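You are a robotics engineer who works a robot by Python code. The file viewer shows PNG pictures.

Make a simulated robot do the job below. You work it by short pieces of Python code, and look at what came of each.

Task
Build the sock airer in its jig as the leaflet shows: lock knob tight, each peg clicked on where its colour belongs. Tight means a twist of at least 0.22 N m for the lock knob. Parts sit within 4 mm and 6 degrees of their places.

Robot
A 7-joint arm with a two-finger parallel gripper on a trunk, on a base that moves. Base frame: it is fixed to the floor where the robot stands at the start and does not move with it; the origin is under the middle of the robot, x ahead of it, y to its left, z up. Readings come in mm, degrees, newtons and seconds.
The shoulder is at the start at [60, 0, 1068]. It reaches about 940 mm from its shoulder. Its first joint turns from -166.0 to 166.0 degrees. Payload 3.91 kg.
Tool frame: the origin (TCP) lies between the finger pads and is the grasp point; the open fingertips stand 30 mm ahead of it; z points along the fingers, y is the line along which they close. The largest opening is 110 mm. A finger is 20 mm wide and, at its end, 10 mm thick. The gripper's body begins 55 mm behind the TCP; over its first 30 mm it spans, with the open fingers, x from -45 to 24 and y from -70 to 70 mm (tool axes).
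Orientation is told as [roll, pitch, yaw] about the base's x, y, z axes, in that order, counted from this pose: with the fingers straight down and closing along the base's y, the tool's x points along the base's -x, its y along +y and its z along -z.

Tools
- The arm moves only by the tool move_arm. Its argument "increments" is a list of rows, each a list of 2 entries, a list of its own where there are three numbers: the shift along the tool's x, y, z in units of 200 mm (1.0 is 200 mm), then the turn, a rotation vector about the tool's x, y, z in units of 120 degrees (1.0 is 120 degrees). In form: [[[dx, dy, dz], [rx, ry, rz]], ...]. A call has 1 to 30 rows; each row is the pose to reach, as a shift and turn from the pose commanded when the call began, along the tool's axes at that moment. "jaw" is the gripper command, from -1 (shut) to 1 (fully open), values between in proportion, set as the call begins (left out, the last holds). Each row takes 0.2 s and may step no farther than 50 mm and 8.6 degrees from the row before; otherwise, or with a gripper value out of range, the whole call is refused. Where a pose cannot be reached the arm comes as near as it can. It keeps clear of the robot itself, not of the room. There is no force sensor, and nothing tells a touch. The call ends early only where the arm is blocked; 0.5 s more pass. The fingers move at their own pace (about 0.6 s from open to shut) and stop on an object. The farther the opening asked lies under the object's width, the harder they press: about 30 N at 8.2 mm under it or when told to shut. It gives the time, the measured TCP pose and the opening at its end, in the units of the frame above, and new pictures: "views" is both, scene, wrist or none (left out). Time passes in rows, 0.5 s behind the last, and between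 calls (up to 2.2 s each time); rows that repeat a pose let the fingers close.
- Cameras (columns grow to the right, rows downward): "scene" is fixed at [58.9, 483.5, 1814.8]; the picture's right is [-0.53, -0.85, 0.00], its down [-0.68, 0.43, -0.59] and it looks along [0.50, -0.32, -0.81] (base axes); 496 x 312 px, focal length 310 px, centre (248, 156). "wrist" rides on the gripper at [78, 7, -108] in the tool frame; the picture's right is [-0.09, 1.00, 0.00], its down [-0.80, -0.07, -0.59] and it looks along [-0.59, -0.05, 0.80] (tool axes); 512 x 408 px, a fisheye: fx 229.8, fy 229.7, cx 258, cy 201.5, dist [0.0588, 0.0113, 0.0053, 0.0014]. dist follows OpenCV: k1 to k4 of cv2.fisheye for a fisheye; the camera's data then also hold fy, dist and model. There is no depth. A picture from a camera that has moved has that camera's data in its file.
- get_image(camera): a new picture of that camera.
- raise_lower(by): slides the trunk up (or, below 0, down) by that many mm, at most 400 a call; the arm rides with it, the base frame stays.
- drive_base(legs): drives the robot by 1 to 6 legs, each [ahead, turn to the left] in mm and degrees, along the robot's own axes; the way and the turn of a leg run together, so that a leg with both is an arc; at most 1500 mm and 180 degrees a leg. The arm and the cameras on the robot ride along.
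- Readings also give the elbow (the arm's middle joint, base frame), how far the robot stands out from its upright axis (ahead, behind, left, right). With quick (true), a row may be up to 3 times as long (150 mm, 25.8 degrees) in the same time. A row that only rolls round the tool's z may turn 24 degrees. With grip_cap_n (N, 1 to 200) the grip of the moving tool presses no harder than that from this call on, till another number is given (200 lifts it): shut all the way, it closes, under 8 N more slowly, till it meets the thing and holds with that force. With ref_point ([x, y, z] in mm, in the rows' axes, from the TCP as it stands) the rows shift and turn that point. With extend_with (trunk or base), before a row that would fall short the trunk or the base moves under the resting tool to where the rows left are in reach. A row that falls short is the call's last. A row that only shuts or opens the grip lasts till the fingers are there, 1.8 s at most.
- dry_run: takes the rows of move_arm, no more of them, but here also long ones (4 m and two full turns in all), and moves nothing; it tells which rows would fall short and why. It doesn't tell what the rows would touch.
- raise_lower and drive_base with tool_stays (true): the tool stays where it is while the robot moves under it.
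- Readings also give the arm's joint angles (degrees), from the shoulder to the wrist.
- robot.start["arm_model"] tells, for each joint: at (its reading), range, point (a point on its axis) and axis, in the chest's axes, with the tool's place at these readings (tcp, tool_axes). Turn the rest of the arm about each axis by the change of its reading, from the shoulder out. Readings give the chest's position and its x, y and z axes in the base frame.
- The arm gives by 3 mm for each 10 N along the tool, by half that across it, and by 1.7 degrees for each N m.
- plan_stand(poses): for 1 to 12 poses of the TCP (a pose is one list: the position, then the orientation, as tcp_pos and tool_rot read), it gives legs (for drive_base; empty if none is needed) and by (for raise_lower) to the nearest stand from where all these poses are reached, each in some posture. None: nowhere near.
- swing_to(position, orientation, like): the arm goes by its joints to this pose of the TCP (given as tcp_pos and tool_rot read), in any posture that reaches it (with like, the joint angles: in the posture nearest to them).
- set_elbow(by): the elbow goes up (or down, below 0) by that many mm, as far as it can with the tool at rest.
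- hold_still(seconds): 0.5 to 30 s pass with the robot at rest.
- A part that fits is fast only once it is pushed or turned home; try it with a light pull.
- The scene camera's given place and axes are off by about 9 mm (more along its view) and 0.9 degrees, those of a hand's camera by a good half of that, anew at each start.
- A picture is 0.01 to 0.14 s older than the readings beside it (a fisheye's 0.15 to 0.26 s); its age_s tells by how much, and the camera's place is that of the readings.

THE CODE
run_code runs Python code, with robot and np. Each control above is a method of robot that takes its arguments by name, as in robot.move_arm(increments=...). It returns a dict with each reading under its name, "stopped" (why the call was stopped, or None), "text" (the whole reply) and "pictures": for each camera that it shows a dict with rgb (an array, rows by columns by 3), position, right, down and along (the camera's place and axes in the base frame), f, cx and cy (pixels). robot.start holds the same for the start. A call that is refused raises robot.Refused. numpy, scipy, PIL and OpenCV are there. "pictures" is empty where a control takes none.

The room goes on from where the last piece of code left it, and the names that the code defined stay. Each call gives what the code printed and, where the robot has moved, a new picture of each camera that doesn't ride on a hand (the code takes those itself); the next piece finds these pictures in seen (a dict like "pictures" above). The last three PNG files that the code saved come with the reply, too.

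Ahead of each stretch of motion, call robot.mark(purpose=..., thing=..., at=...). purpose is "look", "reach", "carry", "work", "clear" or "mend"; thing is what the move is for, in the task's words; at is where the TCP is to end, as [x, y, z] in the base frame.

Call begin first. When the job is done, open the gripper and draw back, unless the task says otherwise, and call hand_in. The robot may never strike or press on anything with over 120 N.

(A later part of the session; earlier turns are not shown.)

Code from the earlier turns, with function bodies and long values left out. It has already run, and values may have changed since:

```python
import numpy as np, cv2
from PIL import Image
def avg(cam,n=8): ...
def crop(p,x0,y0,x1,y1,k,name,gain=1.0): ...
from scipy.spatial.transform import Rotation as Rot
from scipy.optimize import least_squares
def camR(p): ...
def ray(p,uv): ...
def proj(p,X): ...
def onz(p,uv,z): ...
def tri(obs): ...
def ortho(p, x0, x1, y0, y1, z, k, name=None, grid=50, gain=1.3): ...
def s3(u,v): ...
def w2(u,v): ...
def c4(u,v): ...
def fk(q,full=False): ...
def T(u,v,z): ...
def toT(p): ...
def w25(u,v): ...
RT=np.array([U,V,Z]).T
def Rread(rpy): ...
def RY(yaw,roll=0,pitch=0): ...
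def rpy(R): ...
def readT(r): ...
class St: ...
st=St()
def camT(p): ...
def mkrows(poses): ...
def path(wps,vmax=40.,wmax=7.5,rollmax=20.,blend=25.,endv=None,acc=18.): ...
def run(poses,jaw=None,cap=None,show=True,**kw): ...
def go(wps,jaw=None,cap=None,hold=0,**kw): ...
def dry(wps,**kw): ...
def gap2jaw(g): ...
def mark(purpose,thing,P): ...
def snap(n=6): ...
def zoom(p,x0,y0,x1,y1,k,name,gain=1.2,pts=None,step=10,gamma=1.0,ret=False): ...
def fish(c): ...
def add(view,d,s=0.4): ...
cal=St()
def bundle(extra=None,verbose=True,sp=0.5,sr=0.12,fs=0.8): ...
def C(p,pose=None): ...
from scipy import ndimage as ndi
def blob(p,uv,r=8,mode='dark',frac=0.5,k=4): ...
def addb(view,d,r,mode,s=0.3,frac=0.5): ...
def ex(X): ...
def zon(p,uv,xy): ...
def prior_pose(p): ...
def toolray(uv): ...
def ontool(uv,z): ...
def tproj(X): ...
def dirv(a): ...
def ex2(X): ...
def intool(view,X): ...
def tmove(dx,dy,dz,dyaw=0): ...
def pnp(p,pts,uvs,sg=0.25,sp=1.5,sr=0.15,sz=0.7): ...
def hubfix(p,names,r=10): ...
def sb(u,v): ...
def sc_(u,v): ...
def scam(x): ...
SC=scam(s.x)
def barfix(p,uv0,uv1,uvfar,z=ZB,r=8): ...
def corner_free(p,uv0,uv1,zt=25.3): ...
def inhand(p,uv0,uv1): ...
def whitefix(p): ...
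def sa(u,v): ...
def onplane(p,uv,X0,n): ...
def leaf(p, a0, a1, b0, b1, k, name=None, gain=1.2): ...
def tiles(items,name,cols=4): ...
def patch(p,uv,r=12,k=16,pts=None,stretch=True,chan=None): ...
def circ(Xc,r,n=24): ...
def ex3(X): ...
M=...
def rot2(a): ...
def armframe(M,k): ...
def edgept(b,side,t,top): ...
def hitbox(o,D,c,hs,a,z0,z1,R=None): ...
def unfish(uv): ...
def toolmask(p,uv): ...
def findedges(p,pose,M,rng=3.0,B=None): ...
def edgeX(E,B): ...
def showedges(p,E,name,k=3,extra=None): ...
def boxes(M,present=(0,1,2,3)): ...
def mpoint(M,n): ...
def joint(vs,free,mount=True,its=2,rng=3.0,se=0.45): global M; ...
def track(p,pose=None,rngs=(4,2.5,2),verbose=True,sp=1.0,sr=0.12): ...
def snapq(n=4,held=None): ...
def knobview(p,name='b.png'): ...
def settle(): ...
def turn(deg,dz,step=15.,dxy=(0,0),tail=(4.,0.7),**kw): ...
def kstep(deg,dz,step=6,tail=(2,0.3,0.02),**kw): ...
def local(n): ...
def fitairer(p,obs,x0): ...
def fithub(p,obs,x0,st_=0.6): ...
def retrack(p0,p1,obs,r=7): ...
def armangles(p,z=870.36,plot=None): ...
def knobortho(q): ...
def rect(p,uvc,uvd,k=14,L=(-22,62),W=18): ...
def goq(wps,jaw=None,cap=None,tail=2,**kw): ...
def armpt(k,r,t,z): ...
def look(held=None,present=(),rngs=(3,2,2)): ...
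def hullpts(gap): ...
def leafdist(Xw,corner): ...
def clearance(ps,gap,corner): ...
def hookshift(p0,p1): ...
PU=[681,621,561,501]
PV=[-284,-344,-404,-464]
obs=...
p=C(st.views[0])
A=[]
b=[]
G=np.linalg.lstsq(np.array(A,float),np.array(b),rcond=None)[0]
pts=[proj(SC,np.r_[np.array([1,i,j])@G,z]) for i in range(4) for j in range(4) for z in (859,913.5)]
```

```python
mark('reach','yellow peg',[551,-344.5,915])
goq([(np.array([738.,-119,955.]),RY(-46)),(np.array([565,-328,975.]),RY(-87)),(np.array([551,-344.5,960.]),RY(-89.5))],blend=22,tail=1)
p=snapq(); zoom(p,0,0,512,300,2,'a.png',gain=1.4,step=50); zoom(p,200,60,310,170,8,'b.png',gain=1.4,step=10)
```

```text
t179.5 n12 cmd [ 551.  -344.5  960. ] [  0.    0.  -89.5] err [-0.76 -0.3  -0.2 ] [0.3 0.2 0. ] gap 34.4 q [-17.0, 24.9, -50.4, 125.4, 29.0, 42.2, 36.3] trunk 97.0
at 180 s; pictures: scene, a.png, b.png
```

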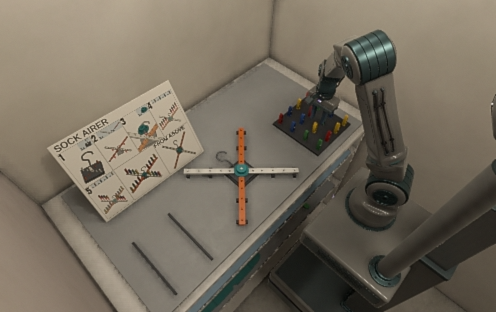

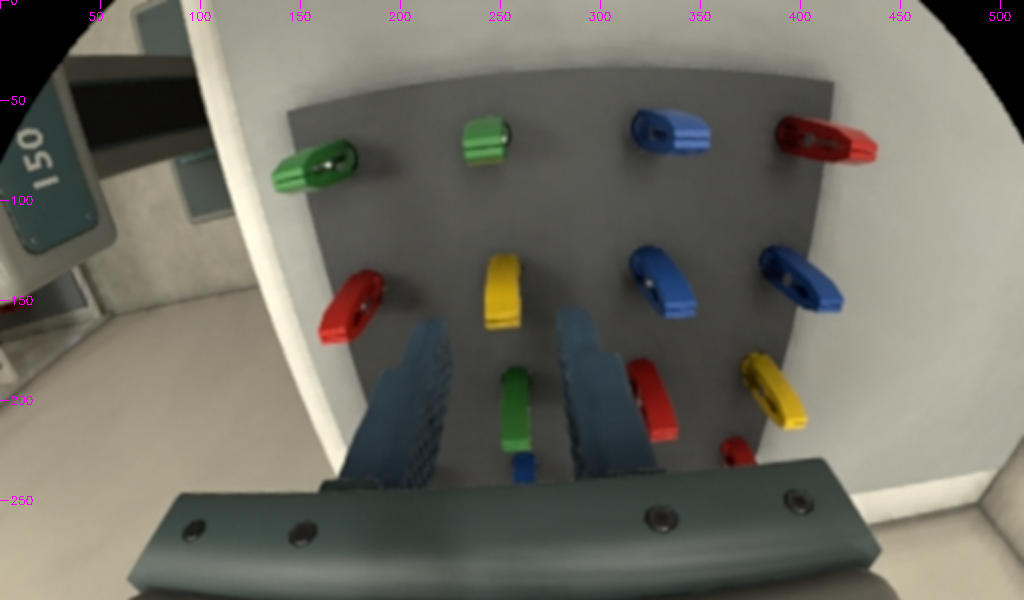

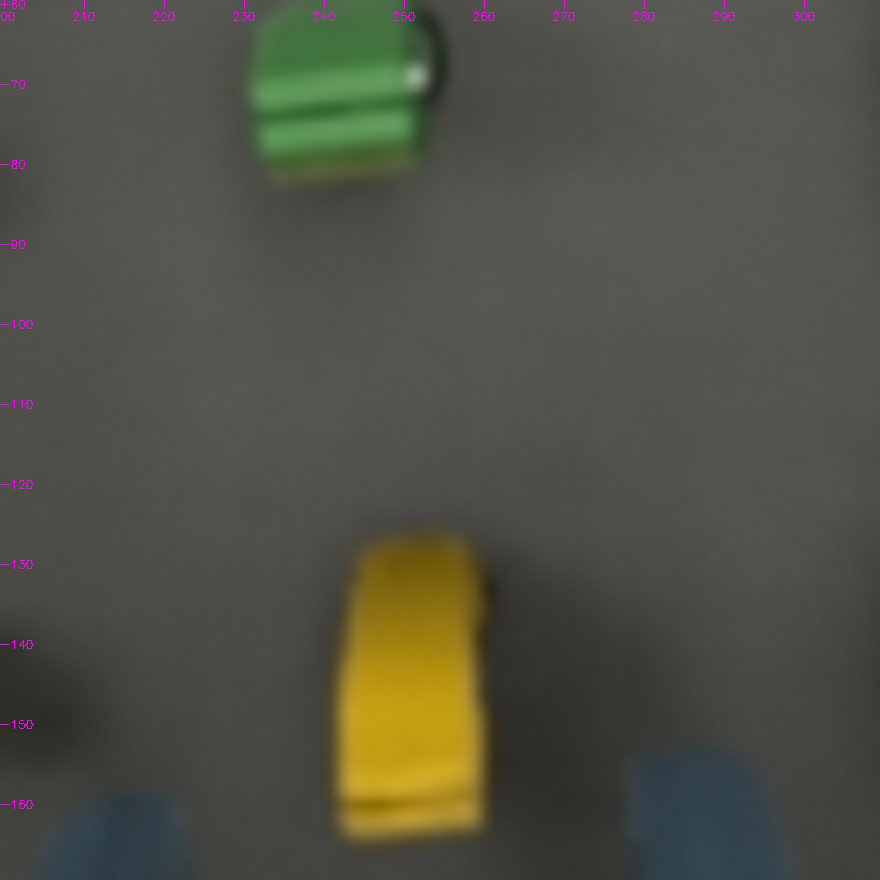

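```python
vT=p; pT=C(vT); p0=C(st.views[0]); p1=C(st.views[1]); p9=C(st.views[9])
for uv,uv0 in [((250.7,159.5),(57.9,69.9)),((241.3,73.3),(113.0,44.1))]:
    X,e=tri([(pT,uv),(p0,uv0)]); print(X,e)
def gp(i,j): return np.array([681-65*i,-284-60*j])
items=[]
for i,j in [(3,0),(2,0),(1,0),(0,0),(3,1),(2,1),(1,1),(0,1),(2,2),(1,2),(0,2)]:
    uv=proj(pT,np.r_[gp(i,j),888]); items.append(patch(vT,uv,r=28,k=6))
tiles(items,'a.png',cols=4)
```

```text
[ 549.72 -346.42  909.73] [array([0.6, 0.1]), array([-0.1, -0.5])]
[ 549.19 -285.95  909.96] [array([0.4, 0. ]), array([-0. , -0.3])]
at 180 s; pictures: a.png
```

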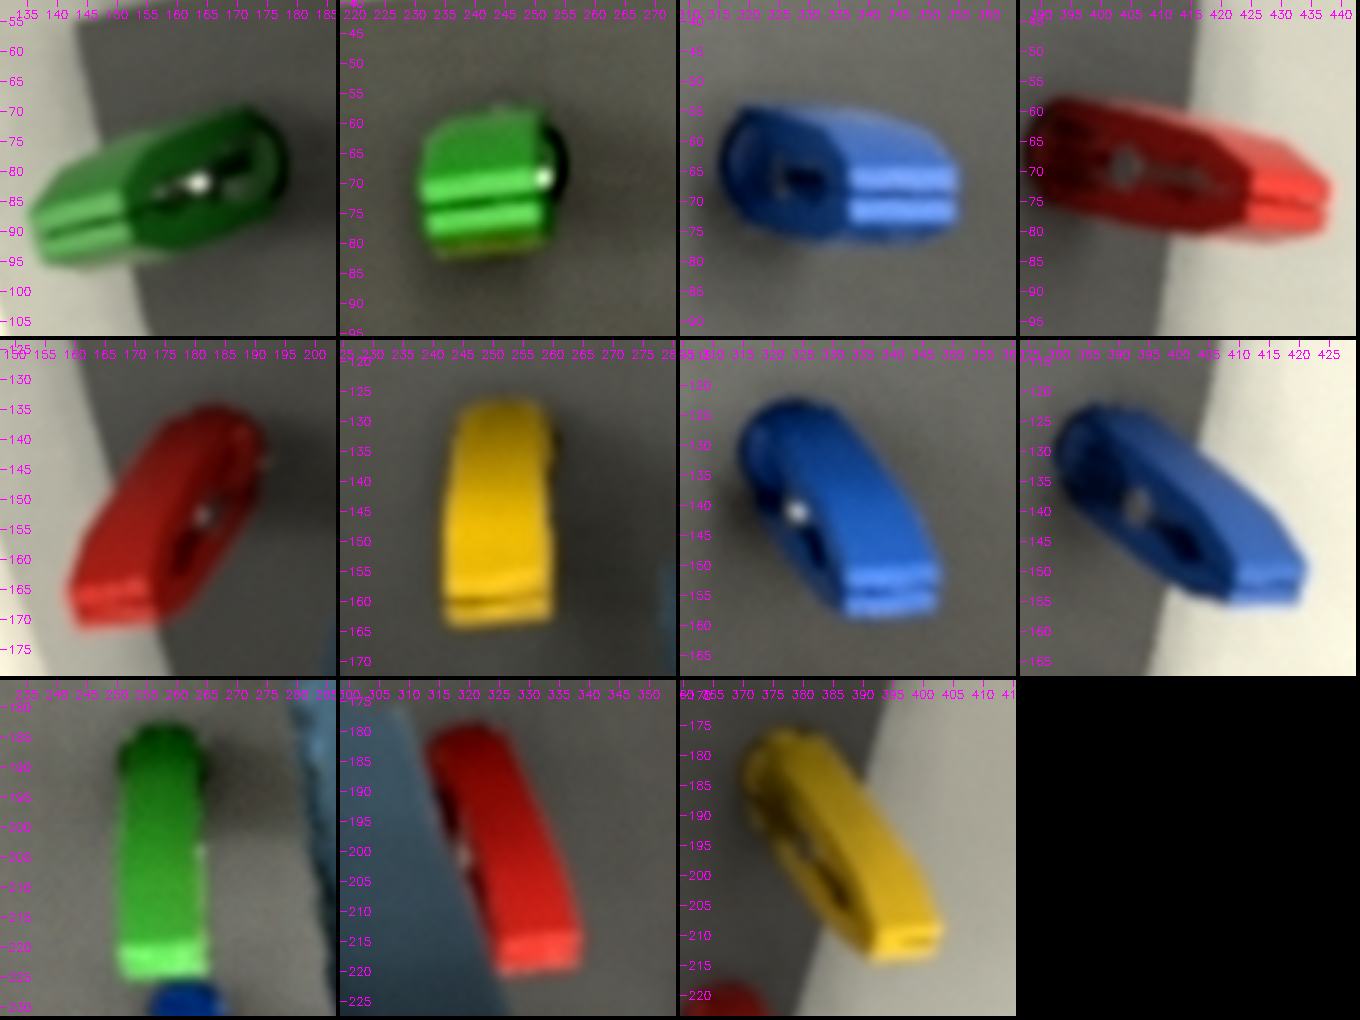

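```python
tp={(3,0):(82,228),(2,0):(142,203),(1,0):(223,195),(0,0):(268,201),(3,1):(110,265),(2,1):(158,261),(1,1):(212,250),(0,1):(248,242),(2,2):(163,278),(1,2):(199,271),(0,2):(226,261)}
UV={}
for k,xy in tp.items():
    uv=proj(pT,np.r_[gp(*k),888]); o=np.round(uv)-28; UV[k]=o+(np.array(xy)+.5)/6-.5
A=[];b=[]
for k,uv in UV.items():
    X=onz(pT,uv,909.8); s=''
    if k in obs:
        Y,e=tri([(pT,uv),(p0,(np.array(obs[k])+.5)/4-.5)]); s=(Y,e)
    print(k,X,s); A.append([1,k[0],k[1]]); b.append(X[:2])
G=np.linalg.lstsq(np.array(A,float),np.array(b),rcond=None)[0]; print(G); print(np.array(A)@G-b)
# tray corners
print(onz(pT,(144.0,55.5),859),onz(pT,(416.5,40.5),859))
print(vT['cmd'][0],vT['read'][0],vT['fromcam'][0],prior_pose(vT)[0])
```

```text
(3, 0) [ 483.53 -286.62  909.8 ] 
(2, 0) [ 548.91 -285.99  909.8 ] (array([ 549.17, -286.01,  910.03]), [array([0.4, 0. ]), array([-0. , -0.3])])
(1, 0) [ 614.56 -285.34  909.8 ] (array([ 614.77, -285.38,  909.03]), [array([-0.1, -0. ]), array([-0. ,  0.1])])
(0, 0) [ 679.94 -284.59  909.8 ] 
(3, 1) [ 483.49 -346.82  909.8 ] 
(2, 1) [ 549.43 -346.78  909.8 ] (array([ 549.65, -347.33,  908.82]), [array([0.4, 0.1]), array([-0.1, -0.3])])
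(1, 1) [ 615.15 -345.78  909.8 ] (array([ 615.5 , -346.32,  908.58]), [array([-0.1, -0.1]), array([-0. ,  0.1])])
(0, 1) [ 680.31 -344.76  909.8 ] (array([ 680.82, -345.1 ,  908.21]), [array([-0.6, -0.5]), array([-0.2,  0.6])])
(2, 2) [ 549.79 -406.55  909.8 ] (array([ 549.94, -407.44,  908.88]), [array([0.2, 0.1]), array([-0. , -0.2])])
(1, 2) [ 615.42 -406.06  909.8 ] (array([ 615.7 , -406.83,  908.86]), [array([-0.1, -0. ]), array([-0. ,  0.1])])
(0, 2) [ 681.01 -405.41  909.8 ] (array([ 681.76, -406.33,  908.36]), [array([-0.3, -0.3]), array([-0.1,  0.3])])
[[ 680.05 -284.63]
 [ -65.57   -0.68]
 [   0.44  -60.36]]
[[-0.17 -0.05]
 [ 0.02  0.  ]
 [-0.07  0.03]
 [ 0.12 -0.04]
 [ 0.31 -0.2 ]
 [-0.07  0.43]
 [-0.22  0.12]
 [ 0.19 -0.23]
 [ 0.01 -0.16]
 [-0.05  0.03]
 [-0.07  0.06]]
[ 464.69 -262.01  859.  ] [ 698.65 -259.47  859.  ]
[ 551.  -344.5  960. ] [ 550.24 -344.8   959.8 ] [ 549.71 -343.18  959.72] [ 550.49 -344.41  960.14]
at 180 s; pictures: none, as the robot has not moved
```

```python
goq([(np.array([549.9,-347.1,945.]),RY(-89.5)),(np.array([549.9,-347.1,914.]),RY(-89.5))],blend=8,tail=0)
p=snapq(); vG=p
Xt=np.array([[0,0,5.],[0,0,55],[7,0,55],[3,6,5],[3,-6,5],[-3,6,5],[-3,-6,5]])
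zoom(p,200,90,320,240,7,'b.png',gain=1.6,step=10,pts=tproj(Xt)); zoom(p,0,0,512,300,2,'a.png',gain=1.4,step=50)
```

```text
t180.7 n4 cmd [ 549.9 -347.1  914. ] [  0.    0.  -89.5] err [ 0.4  -2.04 -1.6 ] [0.1 0.3 0.1] gap 34.4 q [-10.7, 30.2, -43.7, 126.8, 36.0, 36.2, 30.0] trunk 97.0
at 181 s; pictures: scene, b.png, a.png
```

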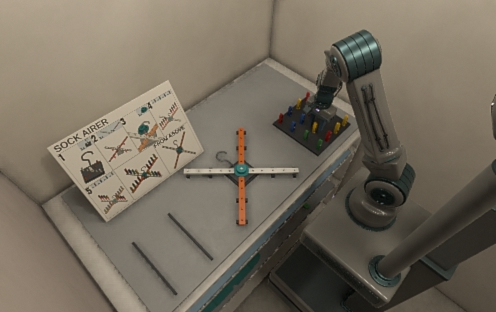

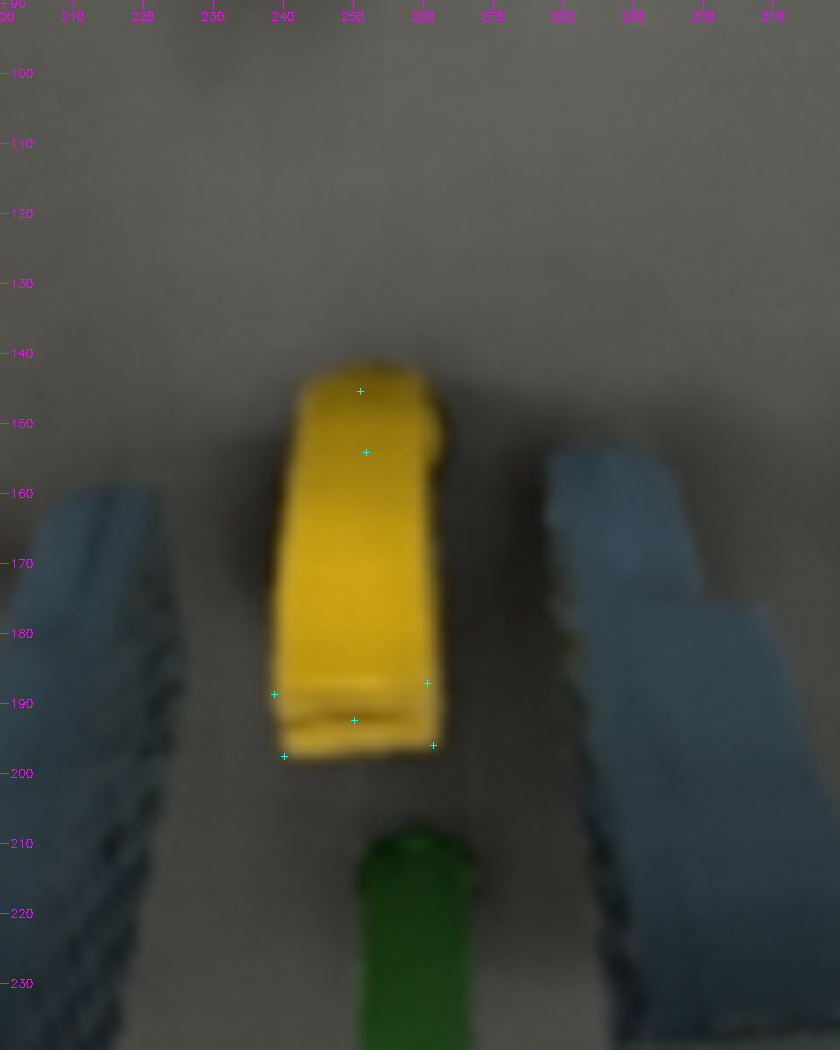

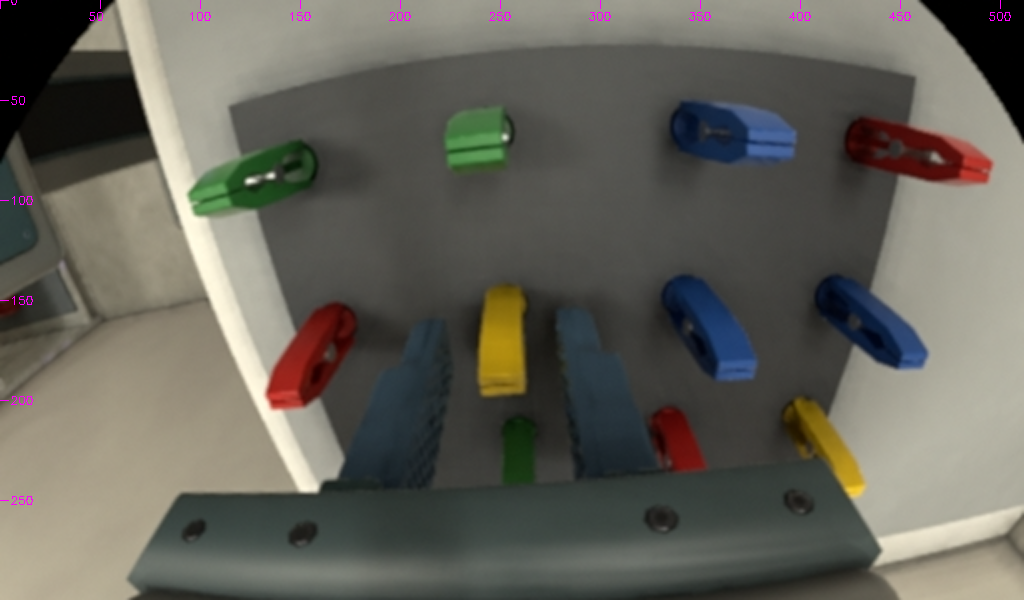

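```python
vG=snapq(n=10); pG=C(vG)
tiles([zoom(vG,420,50,500,100,9,None,gain=1.8,gamma=0.7,ret=True),zoom(vG,88,62,168,112,9,None,gain=2,gamma=0.7,ret=True),zoom(vG,328,42,408,92,9,None,gain=2,gamma=0.7,ret=True),zoom(vG,200,42,280,92,9,None,gain=2,gamma=0.7,ret=True)],'a.png',cols=2)
tiles([zoom(vG,400,130,470,195,9,None,gain=2,gamma=0.7,ret=True),zoom(vG,120,145,190,210,9,None,gain=2,gamma=0.7,ret=True),zoom(vG,320,130,390,195,9,None,gain=2,gamma=0.7,ret=True),zoom(vG,215,135,285,200,9,None,gain=1.5,gamma=0.7,ret=True)],'b.png',cols=2)
```

```text
at 181 s; pictures: a.png, b.png
```

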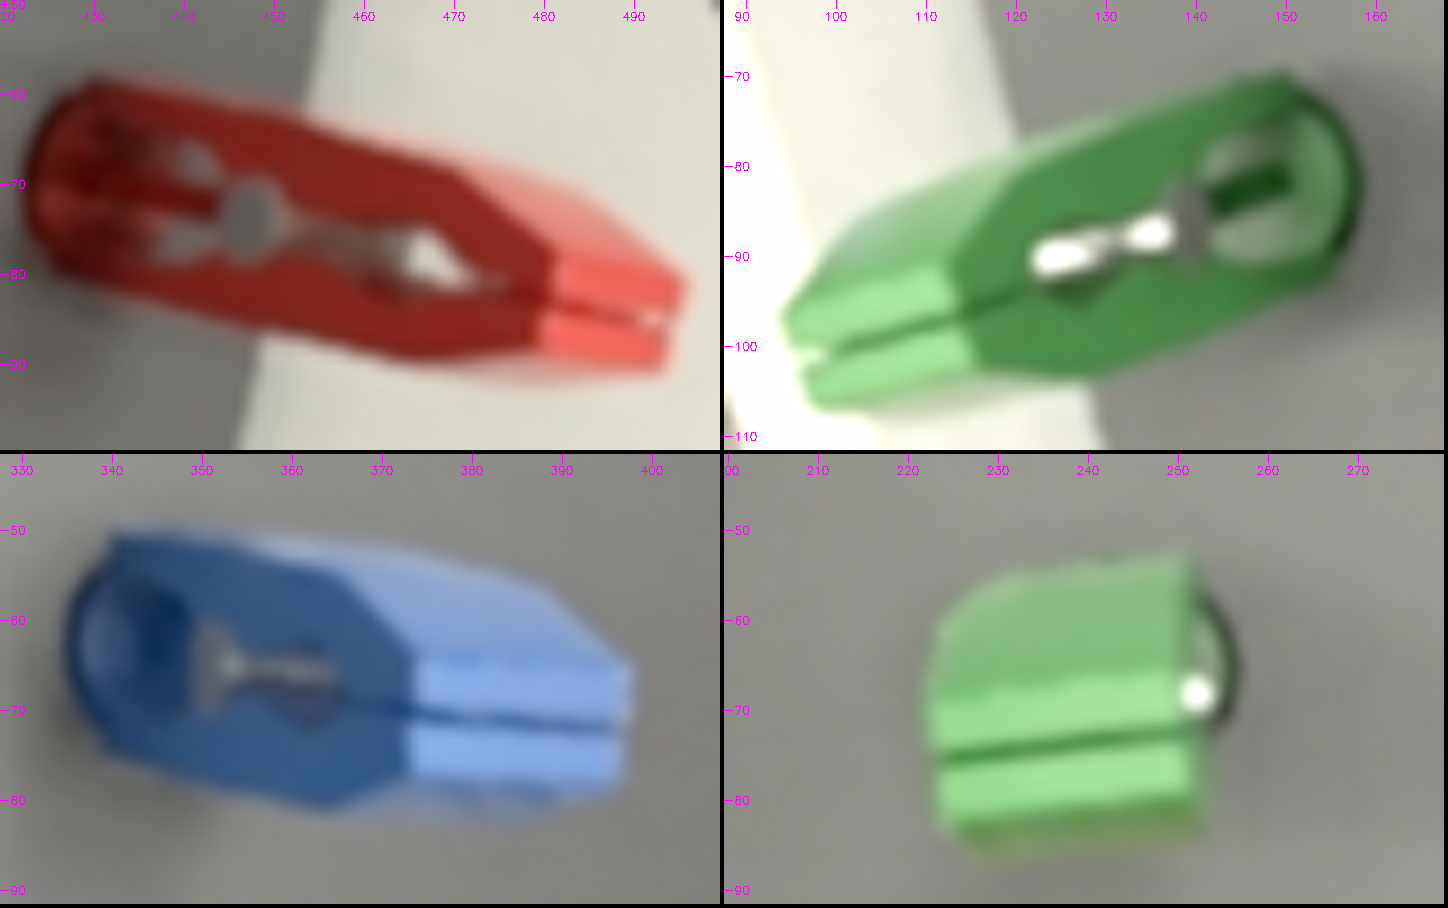

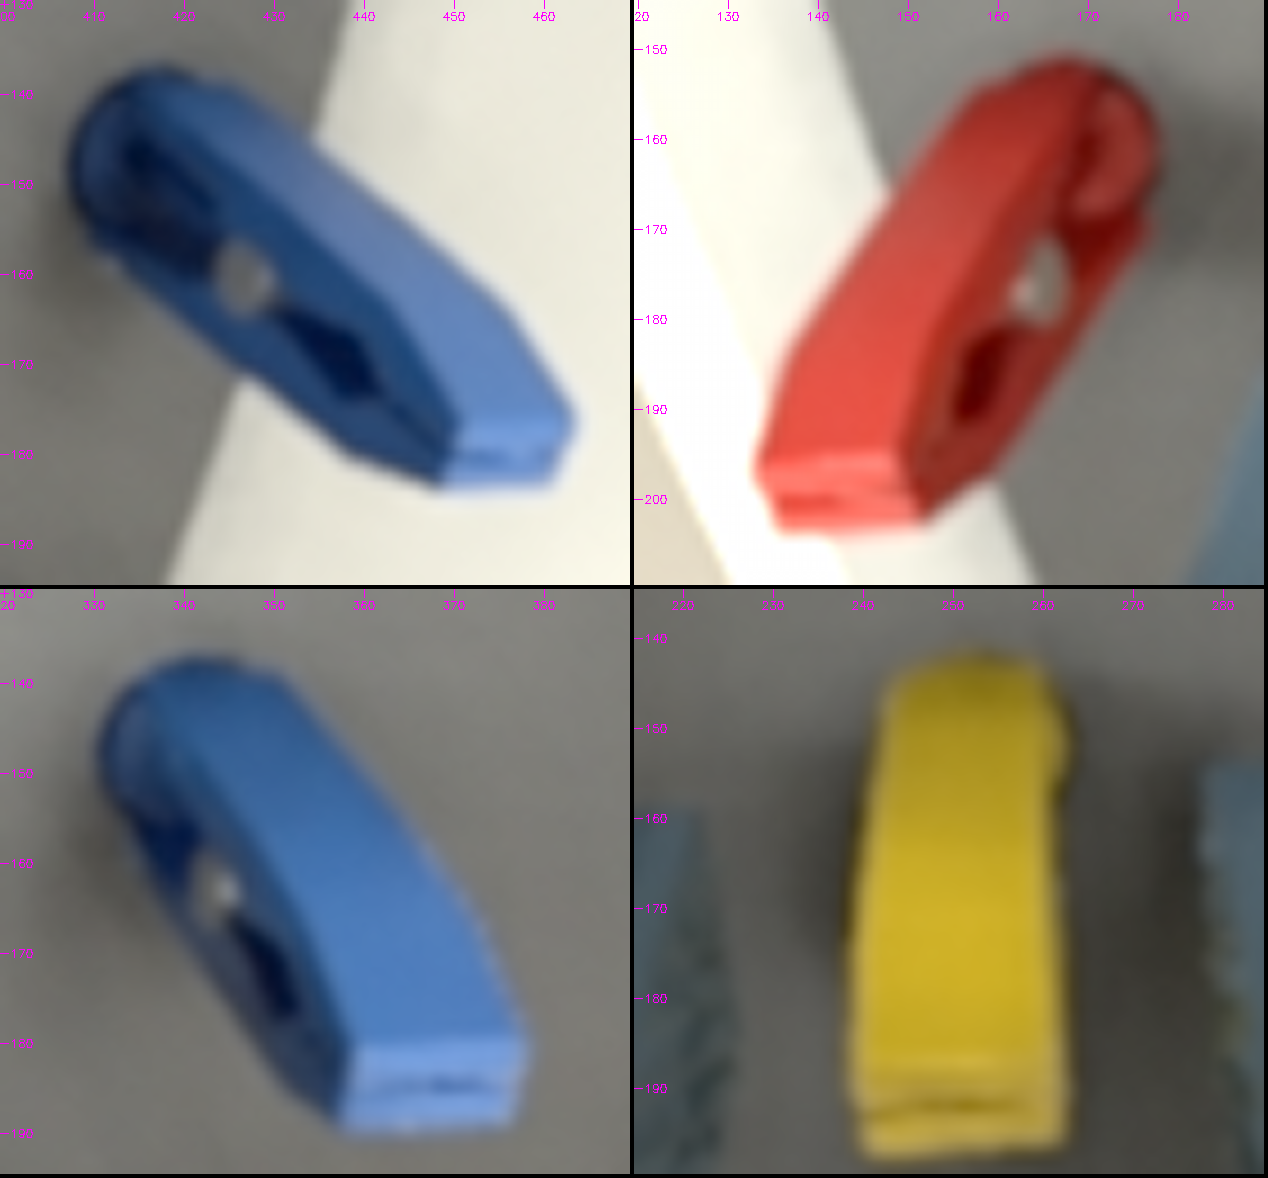

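```python
from scipy.spatial import ConvexHull
PG=dict(rb=8.,hb=7.,w0=9.,z0=7.,w1=6.6,z1=43.,w2=3.2,H=52.5,t=6.)
def pegverts(g):
    body=np.array([[sx*w,sy*g['t'],z] for w,z in ((g['w0'],g['z0']),(g['w1'],g['z1']),(g['w2'],g['H'])) for sx in (1,-1) for sy in (1,-1)])
    a=np.arange(32)*np.pi/16
    base=np.array([[g['rb']*np.cos(x),g['rb']*np.sin(x),z] for z in (0,g['hb']) for x in a])
    return np.vstack([body,base])
def silh(g,toC,step=1.2):
    """toC maps peg-frame points to camera coords; returns rows (i,j,t), normals"""
    V=pegverts(g); c=toC(V); cm=c.mean(0); cm/=np.linalg.norm(cm); e1=np.cross([0,1,0],cm); e1/=np.linalg.norm(e1); e2=np.cross(cm,e1)
    pl=lambda c:np.c_[c@e1,c@e2]/(c@cm)[:,None]*230
    xy=pl(c); parts=[np.arange(12),np.arange(12,len(V))]; hs=[ConvexHull(xy[q]) for q in parts]; out=[]
    for a in (0,1):
        v=parts[a][hs[a].vertices]; eq=hs[1-a].equations
        for i,j in zip(v,np.roll(v,-1)):
            L=np.linalg.norm(xy[i]-xy[j]); 
            if L<0.3: continue
            n=max(int(L/step),1)
            for t in (np.arange(n)+.5)/n:
                if a==0 and min(t,1-t)*L<1.0: continue
                q=pl((c[i]*(1-t)+c[j]*t)[None])[0]
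                if (eq[:,:2]@q+eq[:,2]).max()>0.3: out.append((i,j,t))
    S=np.array(out); I,J,t=S[:,0].astype(int),S[:,1].astype(int),S[:,2:3]
    uv=fish(c[I]*(1-t)+c[J]*t); tg=fish(c[I]*(1-t-.01)+c[J]*(t+.01))-uv; tg/=np.linalg.norm(tg,axis=1)[:,None]; nn=np.c_[tg[:,1],-tg[:,0]]
    return S,uv,nn
def spts(g,S): V=pegverts(g); t=S[:,2:3]; return V[S[:,0].astype(int)]*(1-t)+V[S[:,1].astype(int)]*t
def rgbsp(p):
    if 'sp3' not in p: p['sp3']=[ndi.spline_filter(p['rgb'][...,i].astype(float),3) for i in range(3)]
    return p['sp3']
def edgesearch(p,uv,nn,rng,thr=4,prior=None):
    s=np.arange(-rng-1.5,rng+1.51,0.25); Q=uv[:,None]+s[None,:,None]*nn[:,None]
    I=np.stack([ndi.map_coordinates(c,[Q[...,1],Q[...,0]],order=3,prefilter=False,mode='nearest') for c in rgbsp(p)],-1)
    G=np.linalg.norm(ndi.gaussian_filter1d(I,1.5,axis=1,order=1)/0.25,axis=2)
    W=G*np.exp(-0.5*(s/(prior or rng))**2)
    e=np.full(len(uv),np.nan); gm=np.zeros(len(uv))
    for i in range(len(uv)):
        js=[j for j in range(6,len(s)-6) if G[i,j]>=G[i,j-1] and G[i,j]>G[i,j+1] and G[i,j]>thr]
        if not js: continue
        j=js[int(np.argmax(W[i,js]))]; e[i]=s[j]+0.25*0.5*(G[i,j-1]-G[i,j+1])/(G[i,j-1]-2*G[i,j]+G[i,j+1]); gm[i]=G[i,j]
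    return e,gm
def rz3(a): return Rot.from_euler('z',a,degrees=True).as_matrix()
tray=dict(u0=680.1,v0=-284.8,pu=65.8,pv=60.6,a=0.5,z=856.6)
def traypos(tr,i,j): return np.r_[np.array([tr['u0'],tr['v0']])-dirv(tr['a'])*tr['pu']*i-dirv(tr['a']+90)*tr['pv']*j,tr['z']]
def trayC(tr,i,j,pose,off=(0,0)):
    P,R=pose; return lambda X:((X@rz3(tr['a']+90).T+traypos(tr,i,j)+np.r_[off,0]-P)@R-cal.CP)@cal.CR
def drawsil(p,uvs,box,k,name,gain=1.6):
    im=zoom(p,*box,k,None,gain=gain,gamma=0.8,ret=True,step=20)
    for u,v in np.vstack(uvs): cv2.circle(im,(int(round((u-box[0]+.5)*k-.5)),int(round((v-box[1]+.5)*k-.5))),1 if k>4 else 0,(0,255,255),-1)
    if name: Image.fromarray(im).save(name)
    return im
uvs=[silh(PG,trayC(tray,i,j,prior_pose(vG)))[1] for i in range(4) for j in range(3)]
drawsil(vG,uvs,(80,30,512,250),3,'a.png');
```

```text
at 181 s; pictures: a.png
```

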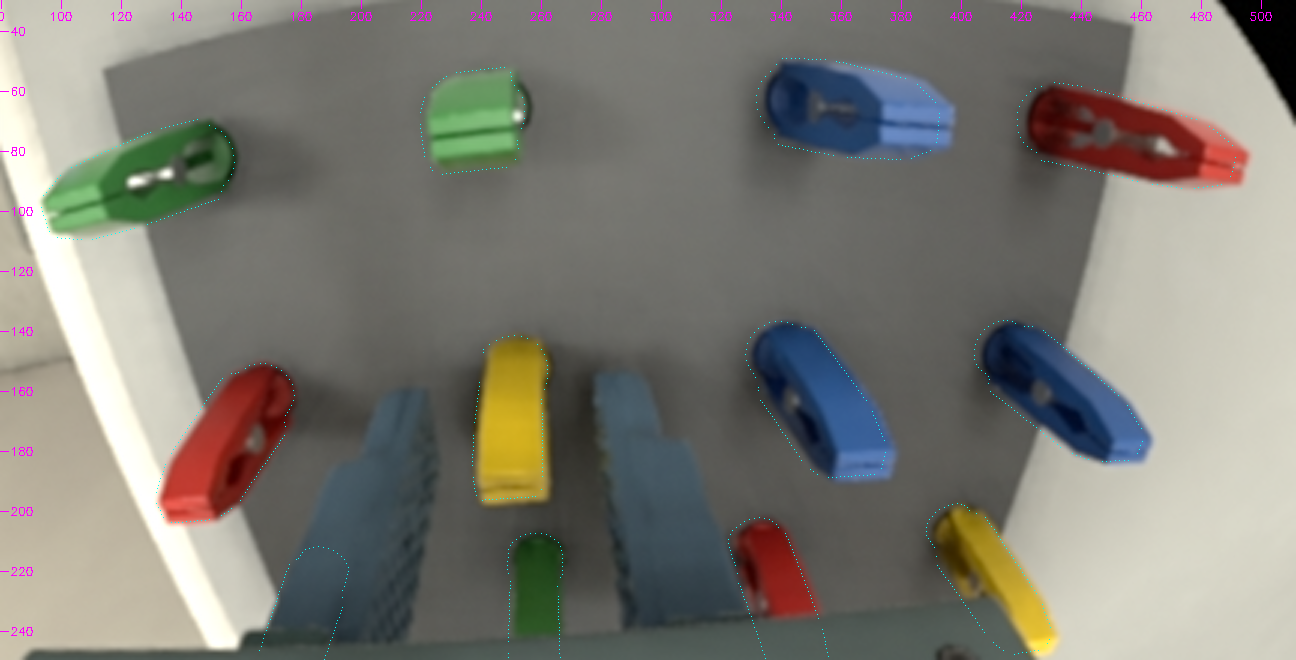

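```python
def pegedges(p,toC,g,rng,others=(),mask=True):
    S,uv,nn=silh(g,toC); e,gm=edgesearch(p,uv,nn,rng); ok=np.isfinite(e)
    if mask:
        Qc=uv[:,None]+np.array([-1,0,1])[None,:,None]*(rng+1)*nn[:,None]; ok&=~toolmask(p,Qc).any(1)
    for poly in others: ok&=np.array([cv2.pointPolygonTest(poly,(float(a),float(b)),True)<-3 for a,b in uv])
    return S[ok],uv[ok]+e[ok,None]*nn[ok],nn[ok]
def pegpoly(g,toC): return cv2.convexHull(fish(toC(pegverts(g))).astype(np.float32))
INTRAY={(i,j) for i in range(4) for j in range(4)}
def trayedges(p,pose,tr,g,rng,pegs,offs={}):
    polys={k:pegpoly(g,trayC(tr,*k,pose)) for k in pegs}; out={}
    for k in pegs:
        c=polys[k].mean(0)[0]
        if not(0<c[0]<512 and 0<c[1]<260): continue
        E=pegedges(p,trayC(tr,*k,pose,offs.get(k,(0,0))),g,rng,[polys[o] for o in pegs if o!=k and np.linalg.norm(polys[o].mean(0)[0]-c)<80])
        if len(E[0])>15: out[k]=E
    return out
vs=[vT,vG,st.views[0],st.views[1],st.views[9]]
for q in vs: q.setdefault('held',[])
poses=[cal.pose.get(q['id']) or prior_pose(q) for q in vs]; pri=list(poses)
gk=list(PG); tk=list(tray); x=np.zeros(len(gk)+len(tk)+6*len(vs)); g0=dict(PG); t0=dict(tray)
def un(x):
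    g={k:g0[k]+x[i] for i,k in enumerate(gk)}; tr={k:t0[k]+x[len(gk)+i] for i,k in enumerate(tk)}; d=x[len(gk)+len(tk):].reshape(-1,6)
    return g,tr,[(pri[i][0]+d[i,:3],Rot.from_rotvec(np.radians(d[i,3:])).as_matrix()@pri[i][1]) for i in range(len(vs))],d
for rng in (4,2.5,2,1.5):
    g,tr,ps,d=un(x); Es=[trayedges(q,ps[i],tr,g,rng,INTRAY) for i,q in enumerate(vs)]
    def res(x,parts=False):
        g,tr,ps,d=un(x); r=[{k:((fish(trayC(tr,*k,ps[i])(spts(g,S)))-uv)*nn).sum(1) for k,(S,uv,nn) in E.items()} for i,E in enumerate(Es)]
        if parts: return r
        return np.concatenate([v/0.5 for q in r for v in q.values()]+[x[:len(gk)+len(tk)]/5,(d[:,:3]/0.6).ravel(),(d[:,3:]/0.1).ravel()])
    x=least_squares(res,x,loss='soft_l1',max_nfev=15).x
g,tr,ps,d=un(x); print({k:round(v,2) for k,v in g.items()}); print({k:round(v,2) for k,v in tr.items()}); print(d)
for q in res(x,True): print({k:(len(v),round(float(np.median(np.abs(v))),2)) for k,v in q.items()})
drawsil(vG,[silh(g,trayC(tr,i,j,ps[1]))[1] for i in range(4) for j in range(3)],(80,30,512,250),3,'a.png');
print([ps[i][0]-vs[i]['cmd'][0] for i in range(5)])
```

```text
{'rb': np.float64(8.09), 'hb': np.float64(0.29), 'w0': np.float64(7.73), 'z0': np.float64(3.74), 'w1': np.float64(6.6), 'z1': np.float64(40.68), 'w2': np.float64(3.03), 'H': np.float64(52.23), 't': np.float64(5.79)}
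{'u0': np.float64(679.71), 'v0': np.float64(-283.89), 'pu': np.float64(65.27), 'pv': np.float64(60.16), 'a': np.float64(0.46), 'z': np.float64(858.4)}
[[ 0.25  0.66 -0.29  0.09 -0.06  0.  ]
 [-0.64  0.52 -1.    0.08  0.12 -0.01]
 [-0.08 -0.46 -0.23 -0.05 -0.05  0.01]
 [ 0.09 -0.38  0.54  0.24  0.01 -0.02]
 [ 0.22 -0.17  1.64  0.66  0.07  0.16]]
{(0, 1): (70, 0.16), (1, 2): (34, 0.17), (2, 1): (58, 0.4), (0, 0): (67, 0.14), (3, 1): (68, 0.18), (1, 1): (66, 0.21), (2, 0): (36, 0.41), (3, 0): (59, 0.3), (0, 2): (71, 0.32), (2, 2): (64, 0.32), (1, 0): (52, 0.31)}
{(0, 1): (95, 0.16), (1, 2): (24, 0.25), (2, 1): (86, 0.5), (0, 0): (92, 0.24), (3, 1): (98, 0.2), (1, 1): (98, 0.22), (2, 0): (54, 0.42), (3, 0): (90, 0.25), (0, 2): (35, 0.49), (2, 2): (39, 0.22), (1, 0): (82, 0.52)}
{(0, 1): (58, 0.35), (1, 2): (46, 0.19), (2, 1): (58, 0.44), (0, 0): (30, 0.19), (1, 1): (55, 0.1), (0, 3): (56, 0.4), (2, 0): (53, 0.34), (2, 3): (28, 0.31), (0, 2): (59, 0.53), (2, 2): (46, 0.33), (1, 0): (54, 0.32), (1, 3): (44, 0.27)}
{(0, 1): (86, 0.24), (0, 0): (95, 0.17), (1, 1): (39, 0.12), (0, 3): (19, 0.28), (2, 0): (20, 0.06), (0, 2): (59, 0.32), (1, 0): (79, 0.26)}
{(0, 1): (64, 0.27), (0, 0): (69, 0.21), (0, 2): (32, 0.27), (1, 0): (36, 0.18)}
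[array([-0.26,  0.75, -0.16]), array([-0.74, -0.38, -1.43]), array([ 0.44, -0.18,  0.78]), array([-0.74,  0.51,  0.45]), array([-0.09, -0.32,  1.65])]
at 181 s; pictures: a.png
```

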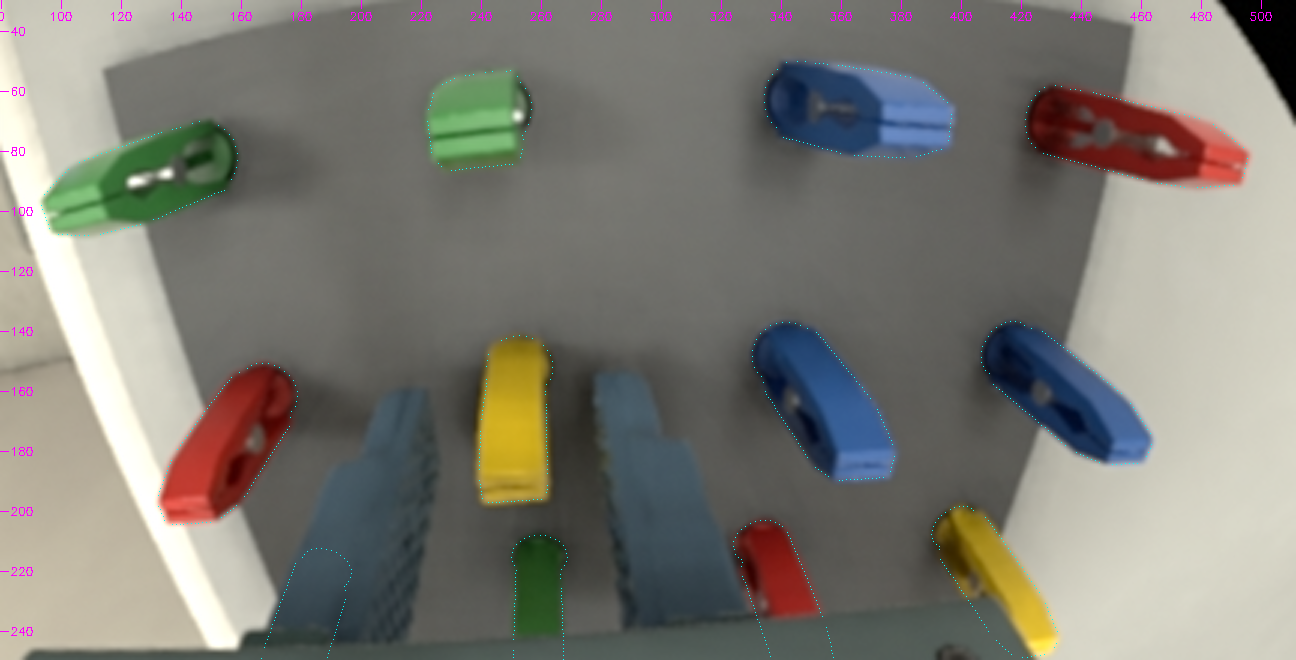

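```python
PG=dict(g); tray=dict(tr); cal.pose[vT['id']]=ps[0]; cal.pose[vG['id']]=ps[1]
print(intool(vG['id'],traypos(tray,2,1)), intool(vG['id'],traypos(tray,2,1)+[0,0,PG['H']]))
run([(st.P,st.R)],jaw=-1)
p=snapq(n=6); vC=p
zoom(p,200,110,320,240,7,'b.png',gain=1.6,step=10,pts=silh(PG,trayC(tray,2,1,ps[1]))[1][::3])
```

```text
[ 2.21  0.85 54.17] [2.38 0.53 1.94]
t181.4 n1 cmd [ 549.9 -347.1  914. ] [  0.    0.  -89.5] err [ 0.81 -0.39 -1.4 ] [-0.2  0.1  0.1] gap 11.1 q [-10.9, 30.0, -43.8, 127.0, 35.9, 35.9, 30.1] trunk 97.0
at 181 s; pictures: scene, b.png
```

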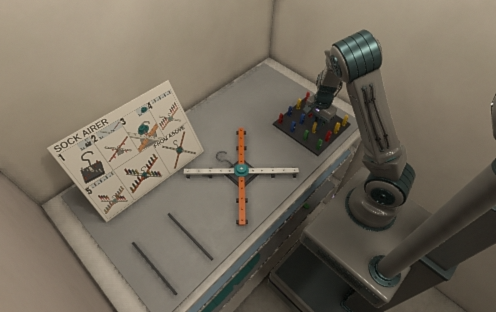

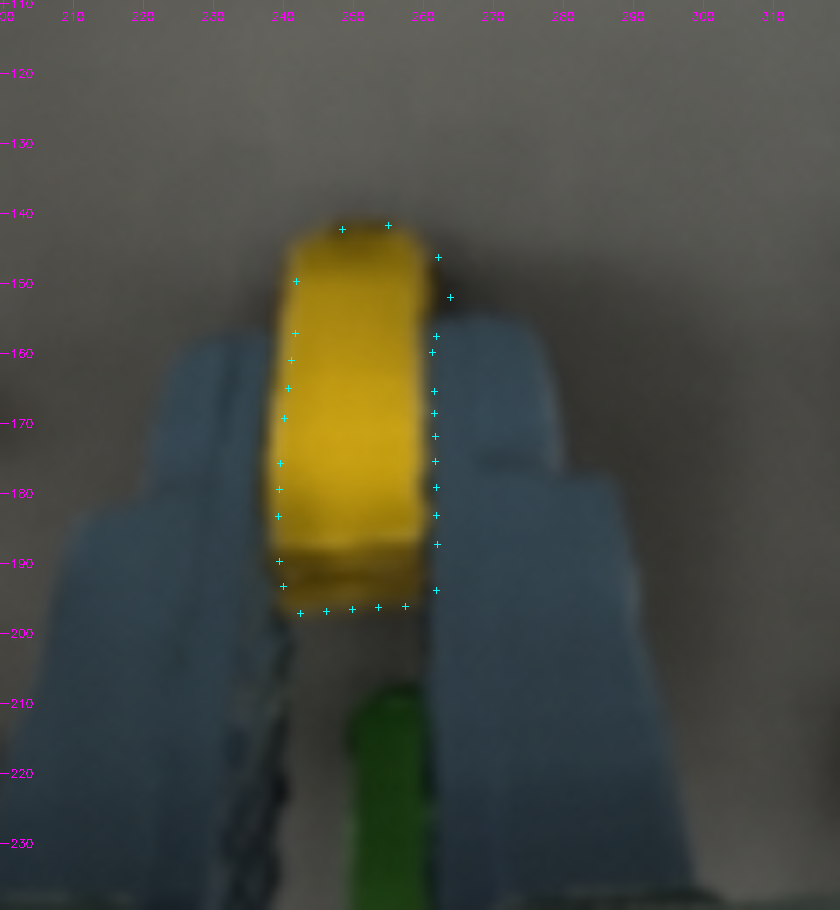

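```python
S3=mpoint(M,'oF3'); Rp=RY(-44.6); tgt=S3-Rp@np.array([2.2,0,0]); tgt[2]=966
mark('carry','yellow peg',[tgt[0],tgt[1],930])
goq([(st.P+[0,0,68],st.R),(np.array([tgt[0]-8,tgt[1]-8,985]),Rp),(tgt,Rp)],blend=20,tail=1)
HELD=[((2,0),(10,9),0,0,66)]
p=look(HELD,present=(0,1,2,3)); vH=p; armangles(p)
zoom(p,0,0,512,300,2,'a.png',gain=1.1,step=50); zoom(p,200,90,300,210,8,'b.png',gain=1.1,step=10,pts=[proj(C(p),mpoint(M,'oF%d'%i)) for i in range(4)])
```

```text
t184.1 n13 cmd [ 756.21 -131.84  966.  ] [  0.    0.  -44.6] err [-0.48  1.51  0.3 ] [ 0.21  0.07 -0.2 ] gap 11.1 q [-26.7, 40.5, -32.8, 90.6, 25.1, 56.4, 30.8] trunk 97.0
track 76 n 111 mad 0.11 pos [ 752.87 -131.8   966.77] err [-3.34  0.03  0.77  0.23  0.1  -0.2 ] sd [0.24 0.29 0.43]
oF n 54 r 86.0 192.0 offset -0.27 angle -0.17 width 20.10  at r194: -0.8
at 184 s; pictures: scene, a.png, b.png
```

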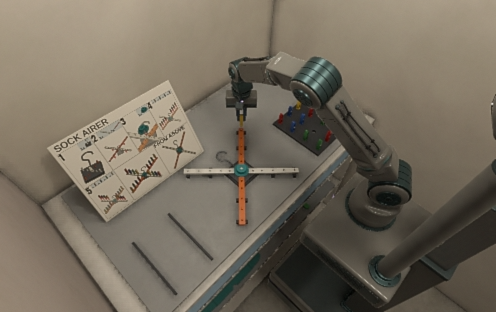

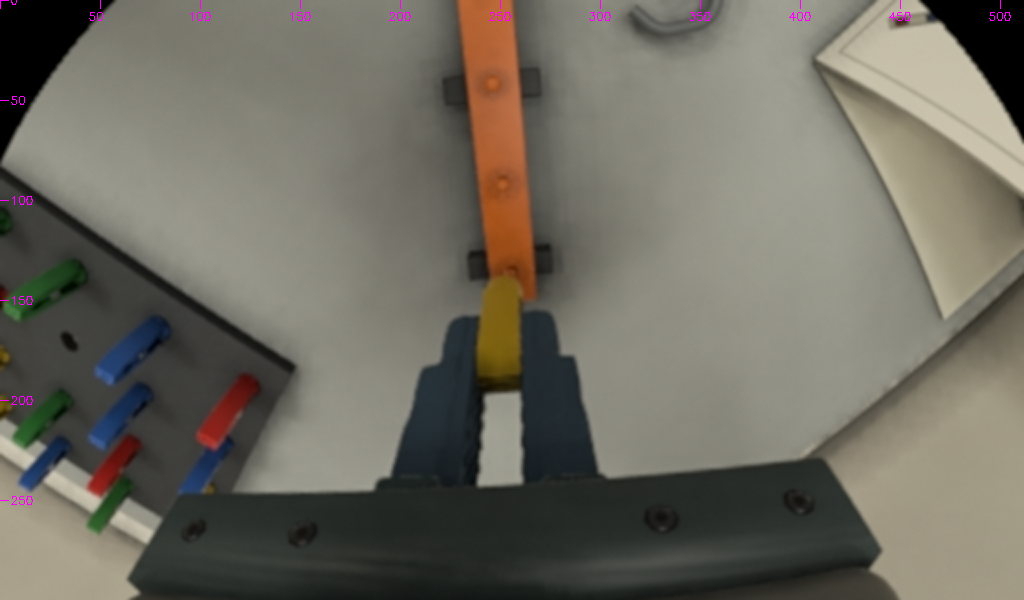

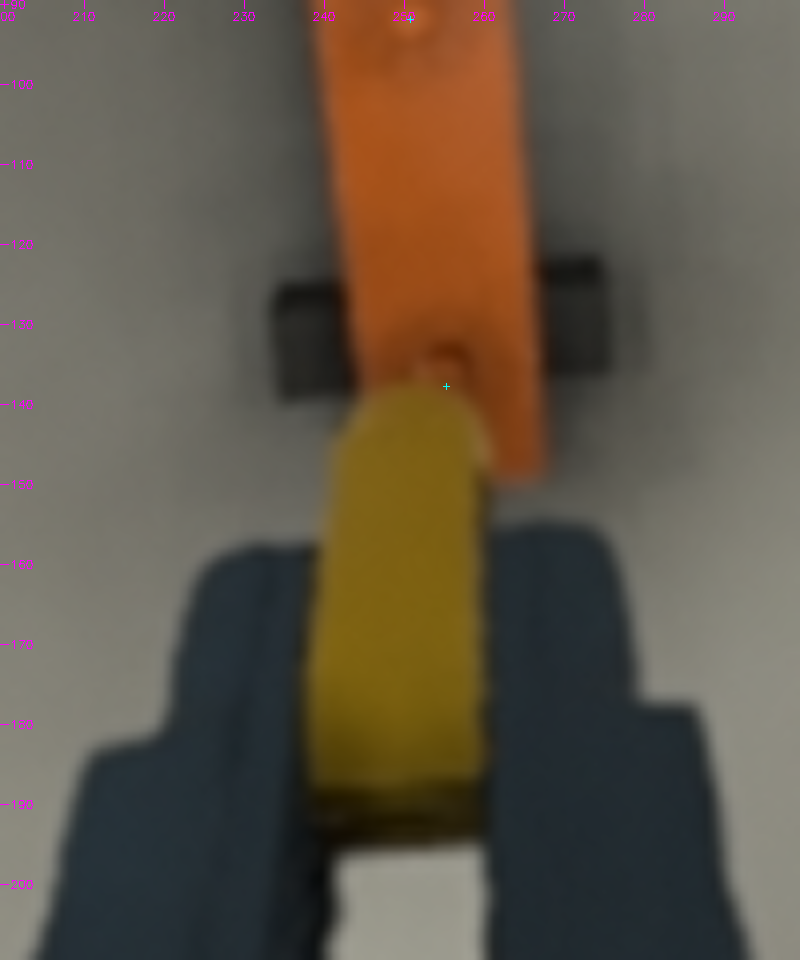

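```python
vH=look(HELD,present=(0,1,2,3)); q=snapq(n=12,held=HELD); vH['rgb']=(vH['rgb']*4+q['rgb']*12)/16; vH.pop('sp',None); vH.pop('sp3',None)
for pres in [(),(0,1,2,3)]:
    vH['present']=pres; track(vH,rngs=(4,2.5,2))
c=C(vH)
tiles([patch(vH,proj(c,mpoint(M,'oF1')),r=14,k=16),patch(vH,proj(c,mpoint(M,'oF2')),r=14,k=16),patch(vH,(252,140),r=14,k=16),patch(vH,(252,140),r=14,k=16,chan=1),patch(vH,(249,192),r=14,k=16),patch(vC,(249,192),r=14,k=16)],'a.png',cols=3)
print(vH['cmd'][0],vH['read'][0],vH['fromcam'][0])
for i in range(1,4): print(i,proj(c,mpoint(M,'oF%d'%i)),intool(vH['id'],mpoint(M,'oF%d'%i)))
zoom(vH,0,100,160,280,6,'b.png',gain=1.5,step=20)
```

```text
track 77 n 111 mad 0.13 pos [ 752.87 -131.8   966.8 ] err [-3.33  0.04  0.8   0.23  0.1  -0.19] sd [0.24 0.29 0.42]
track 77 n 30 mad 0.15 pos [ 754.01 -130.62  966.23] err [-2.2   1.22  0.23  0.18  0.11 -0.15] sd [0.26 0.26 0.46]
track 77 n 111 mad 0.1 pos [ 752.87 -131.8   966.78] err [-3.33  0.04  0.78  0.23  0.1  -0.19] sd [0.24 0.29 0.42]
[ 756.21 -131.84  966.  ] [ 755.73 -130.33  966.3 ] [ 754.79 -130.94  967.09]
1 [245.69  40.95] [79.31  2.18 89.96]
2 [250.76  91.87] [39.38  2.17 89.8 ]
3 [255.25 137.75] [-0.55  2.17 89.65]
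at 184 s; pictures: a.png, b.png
```

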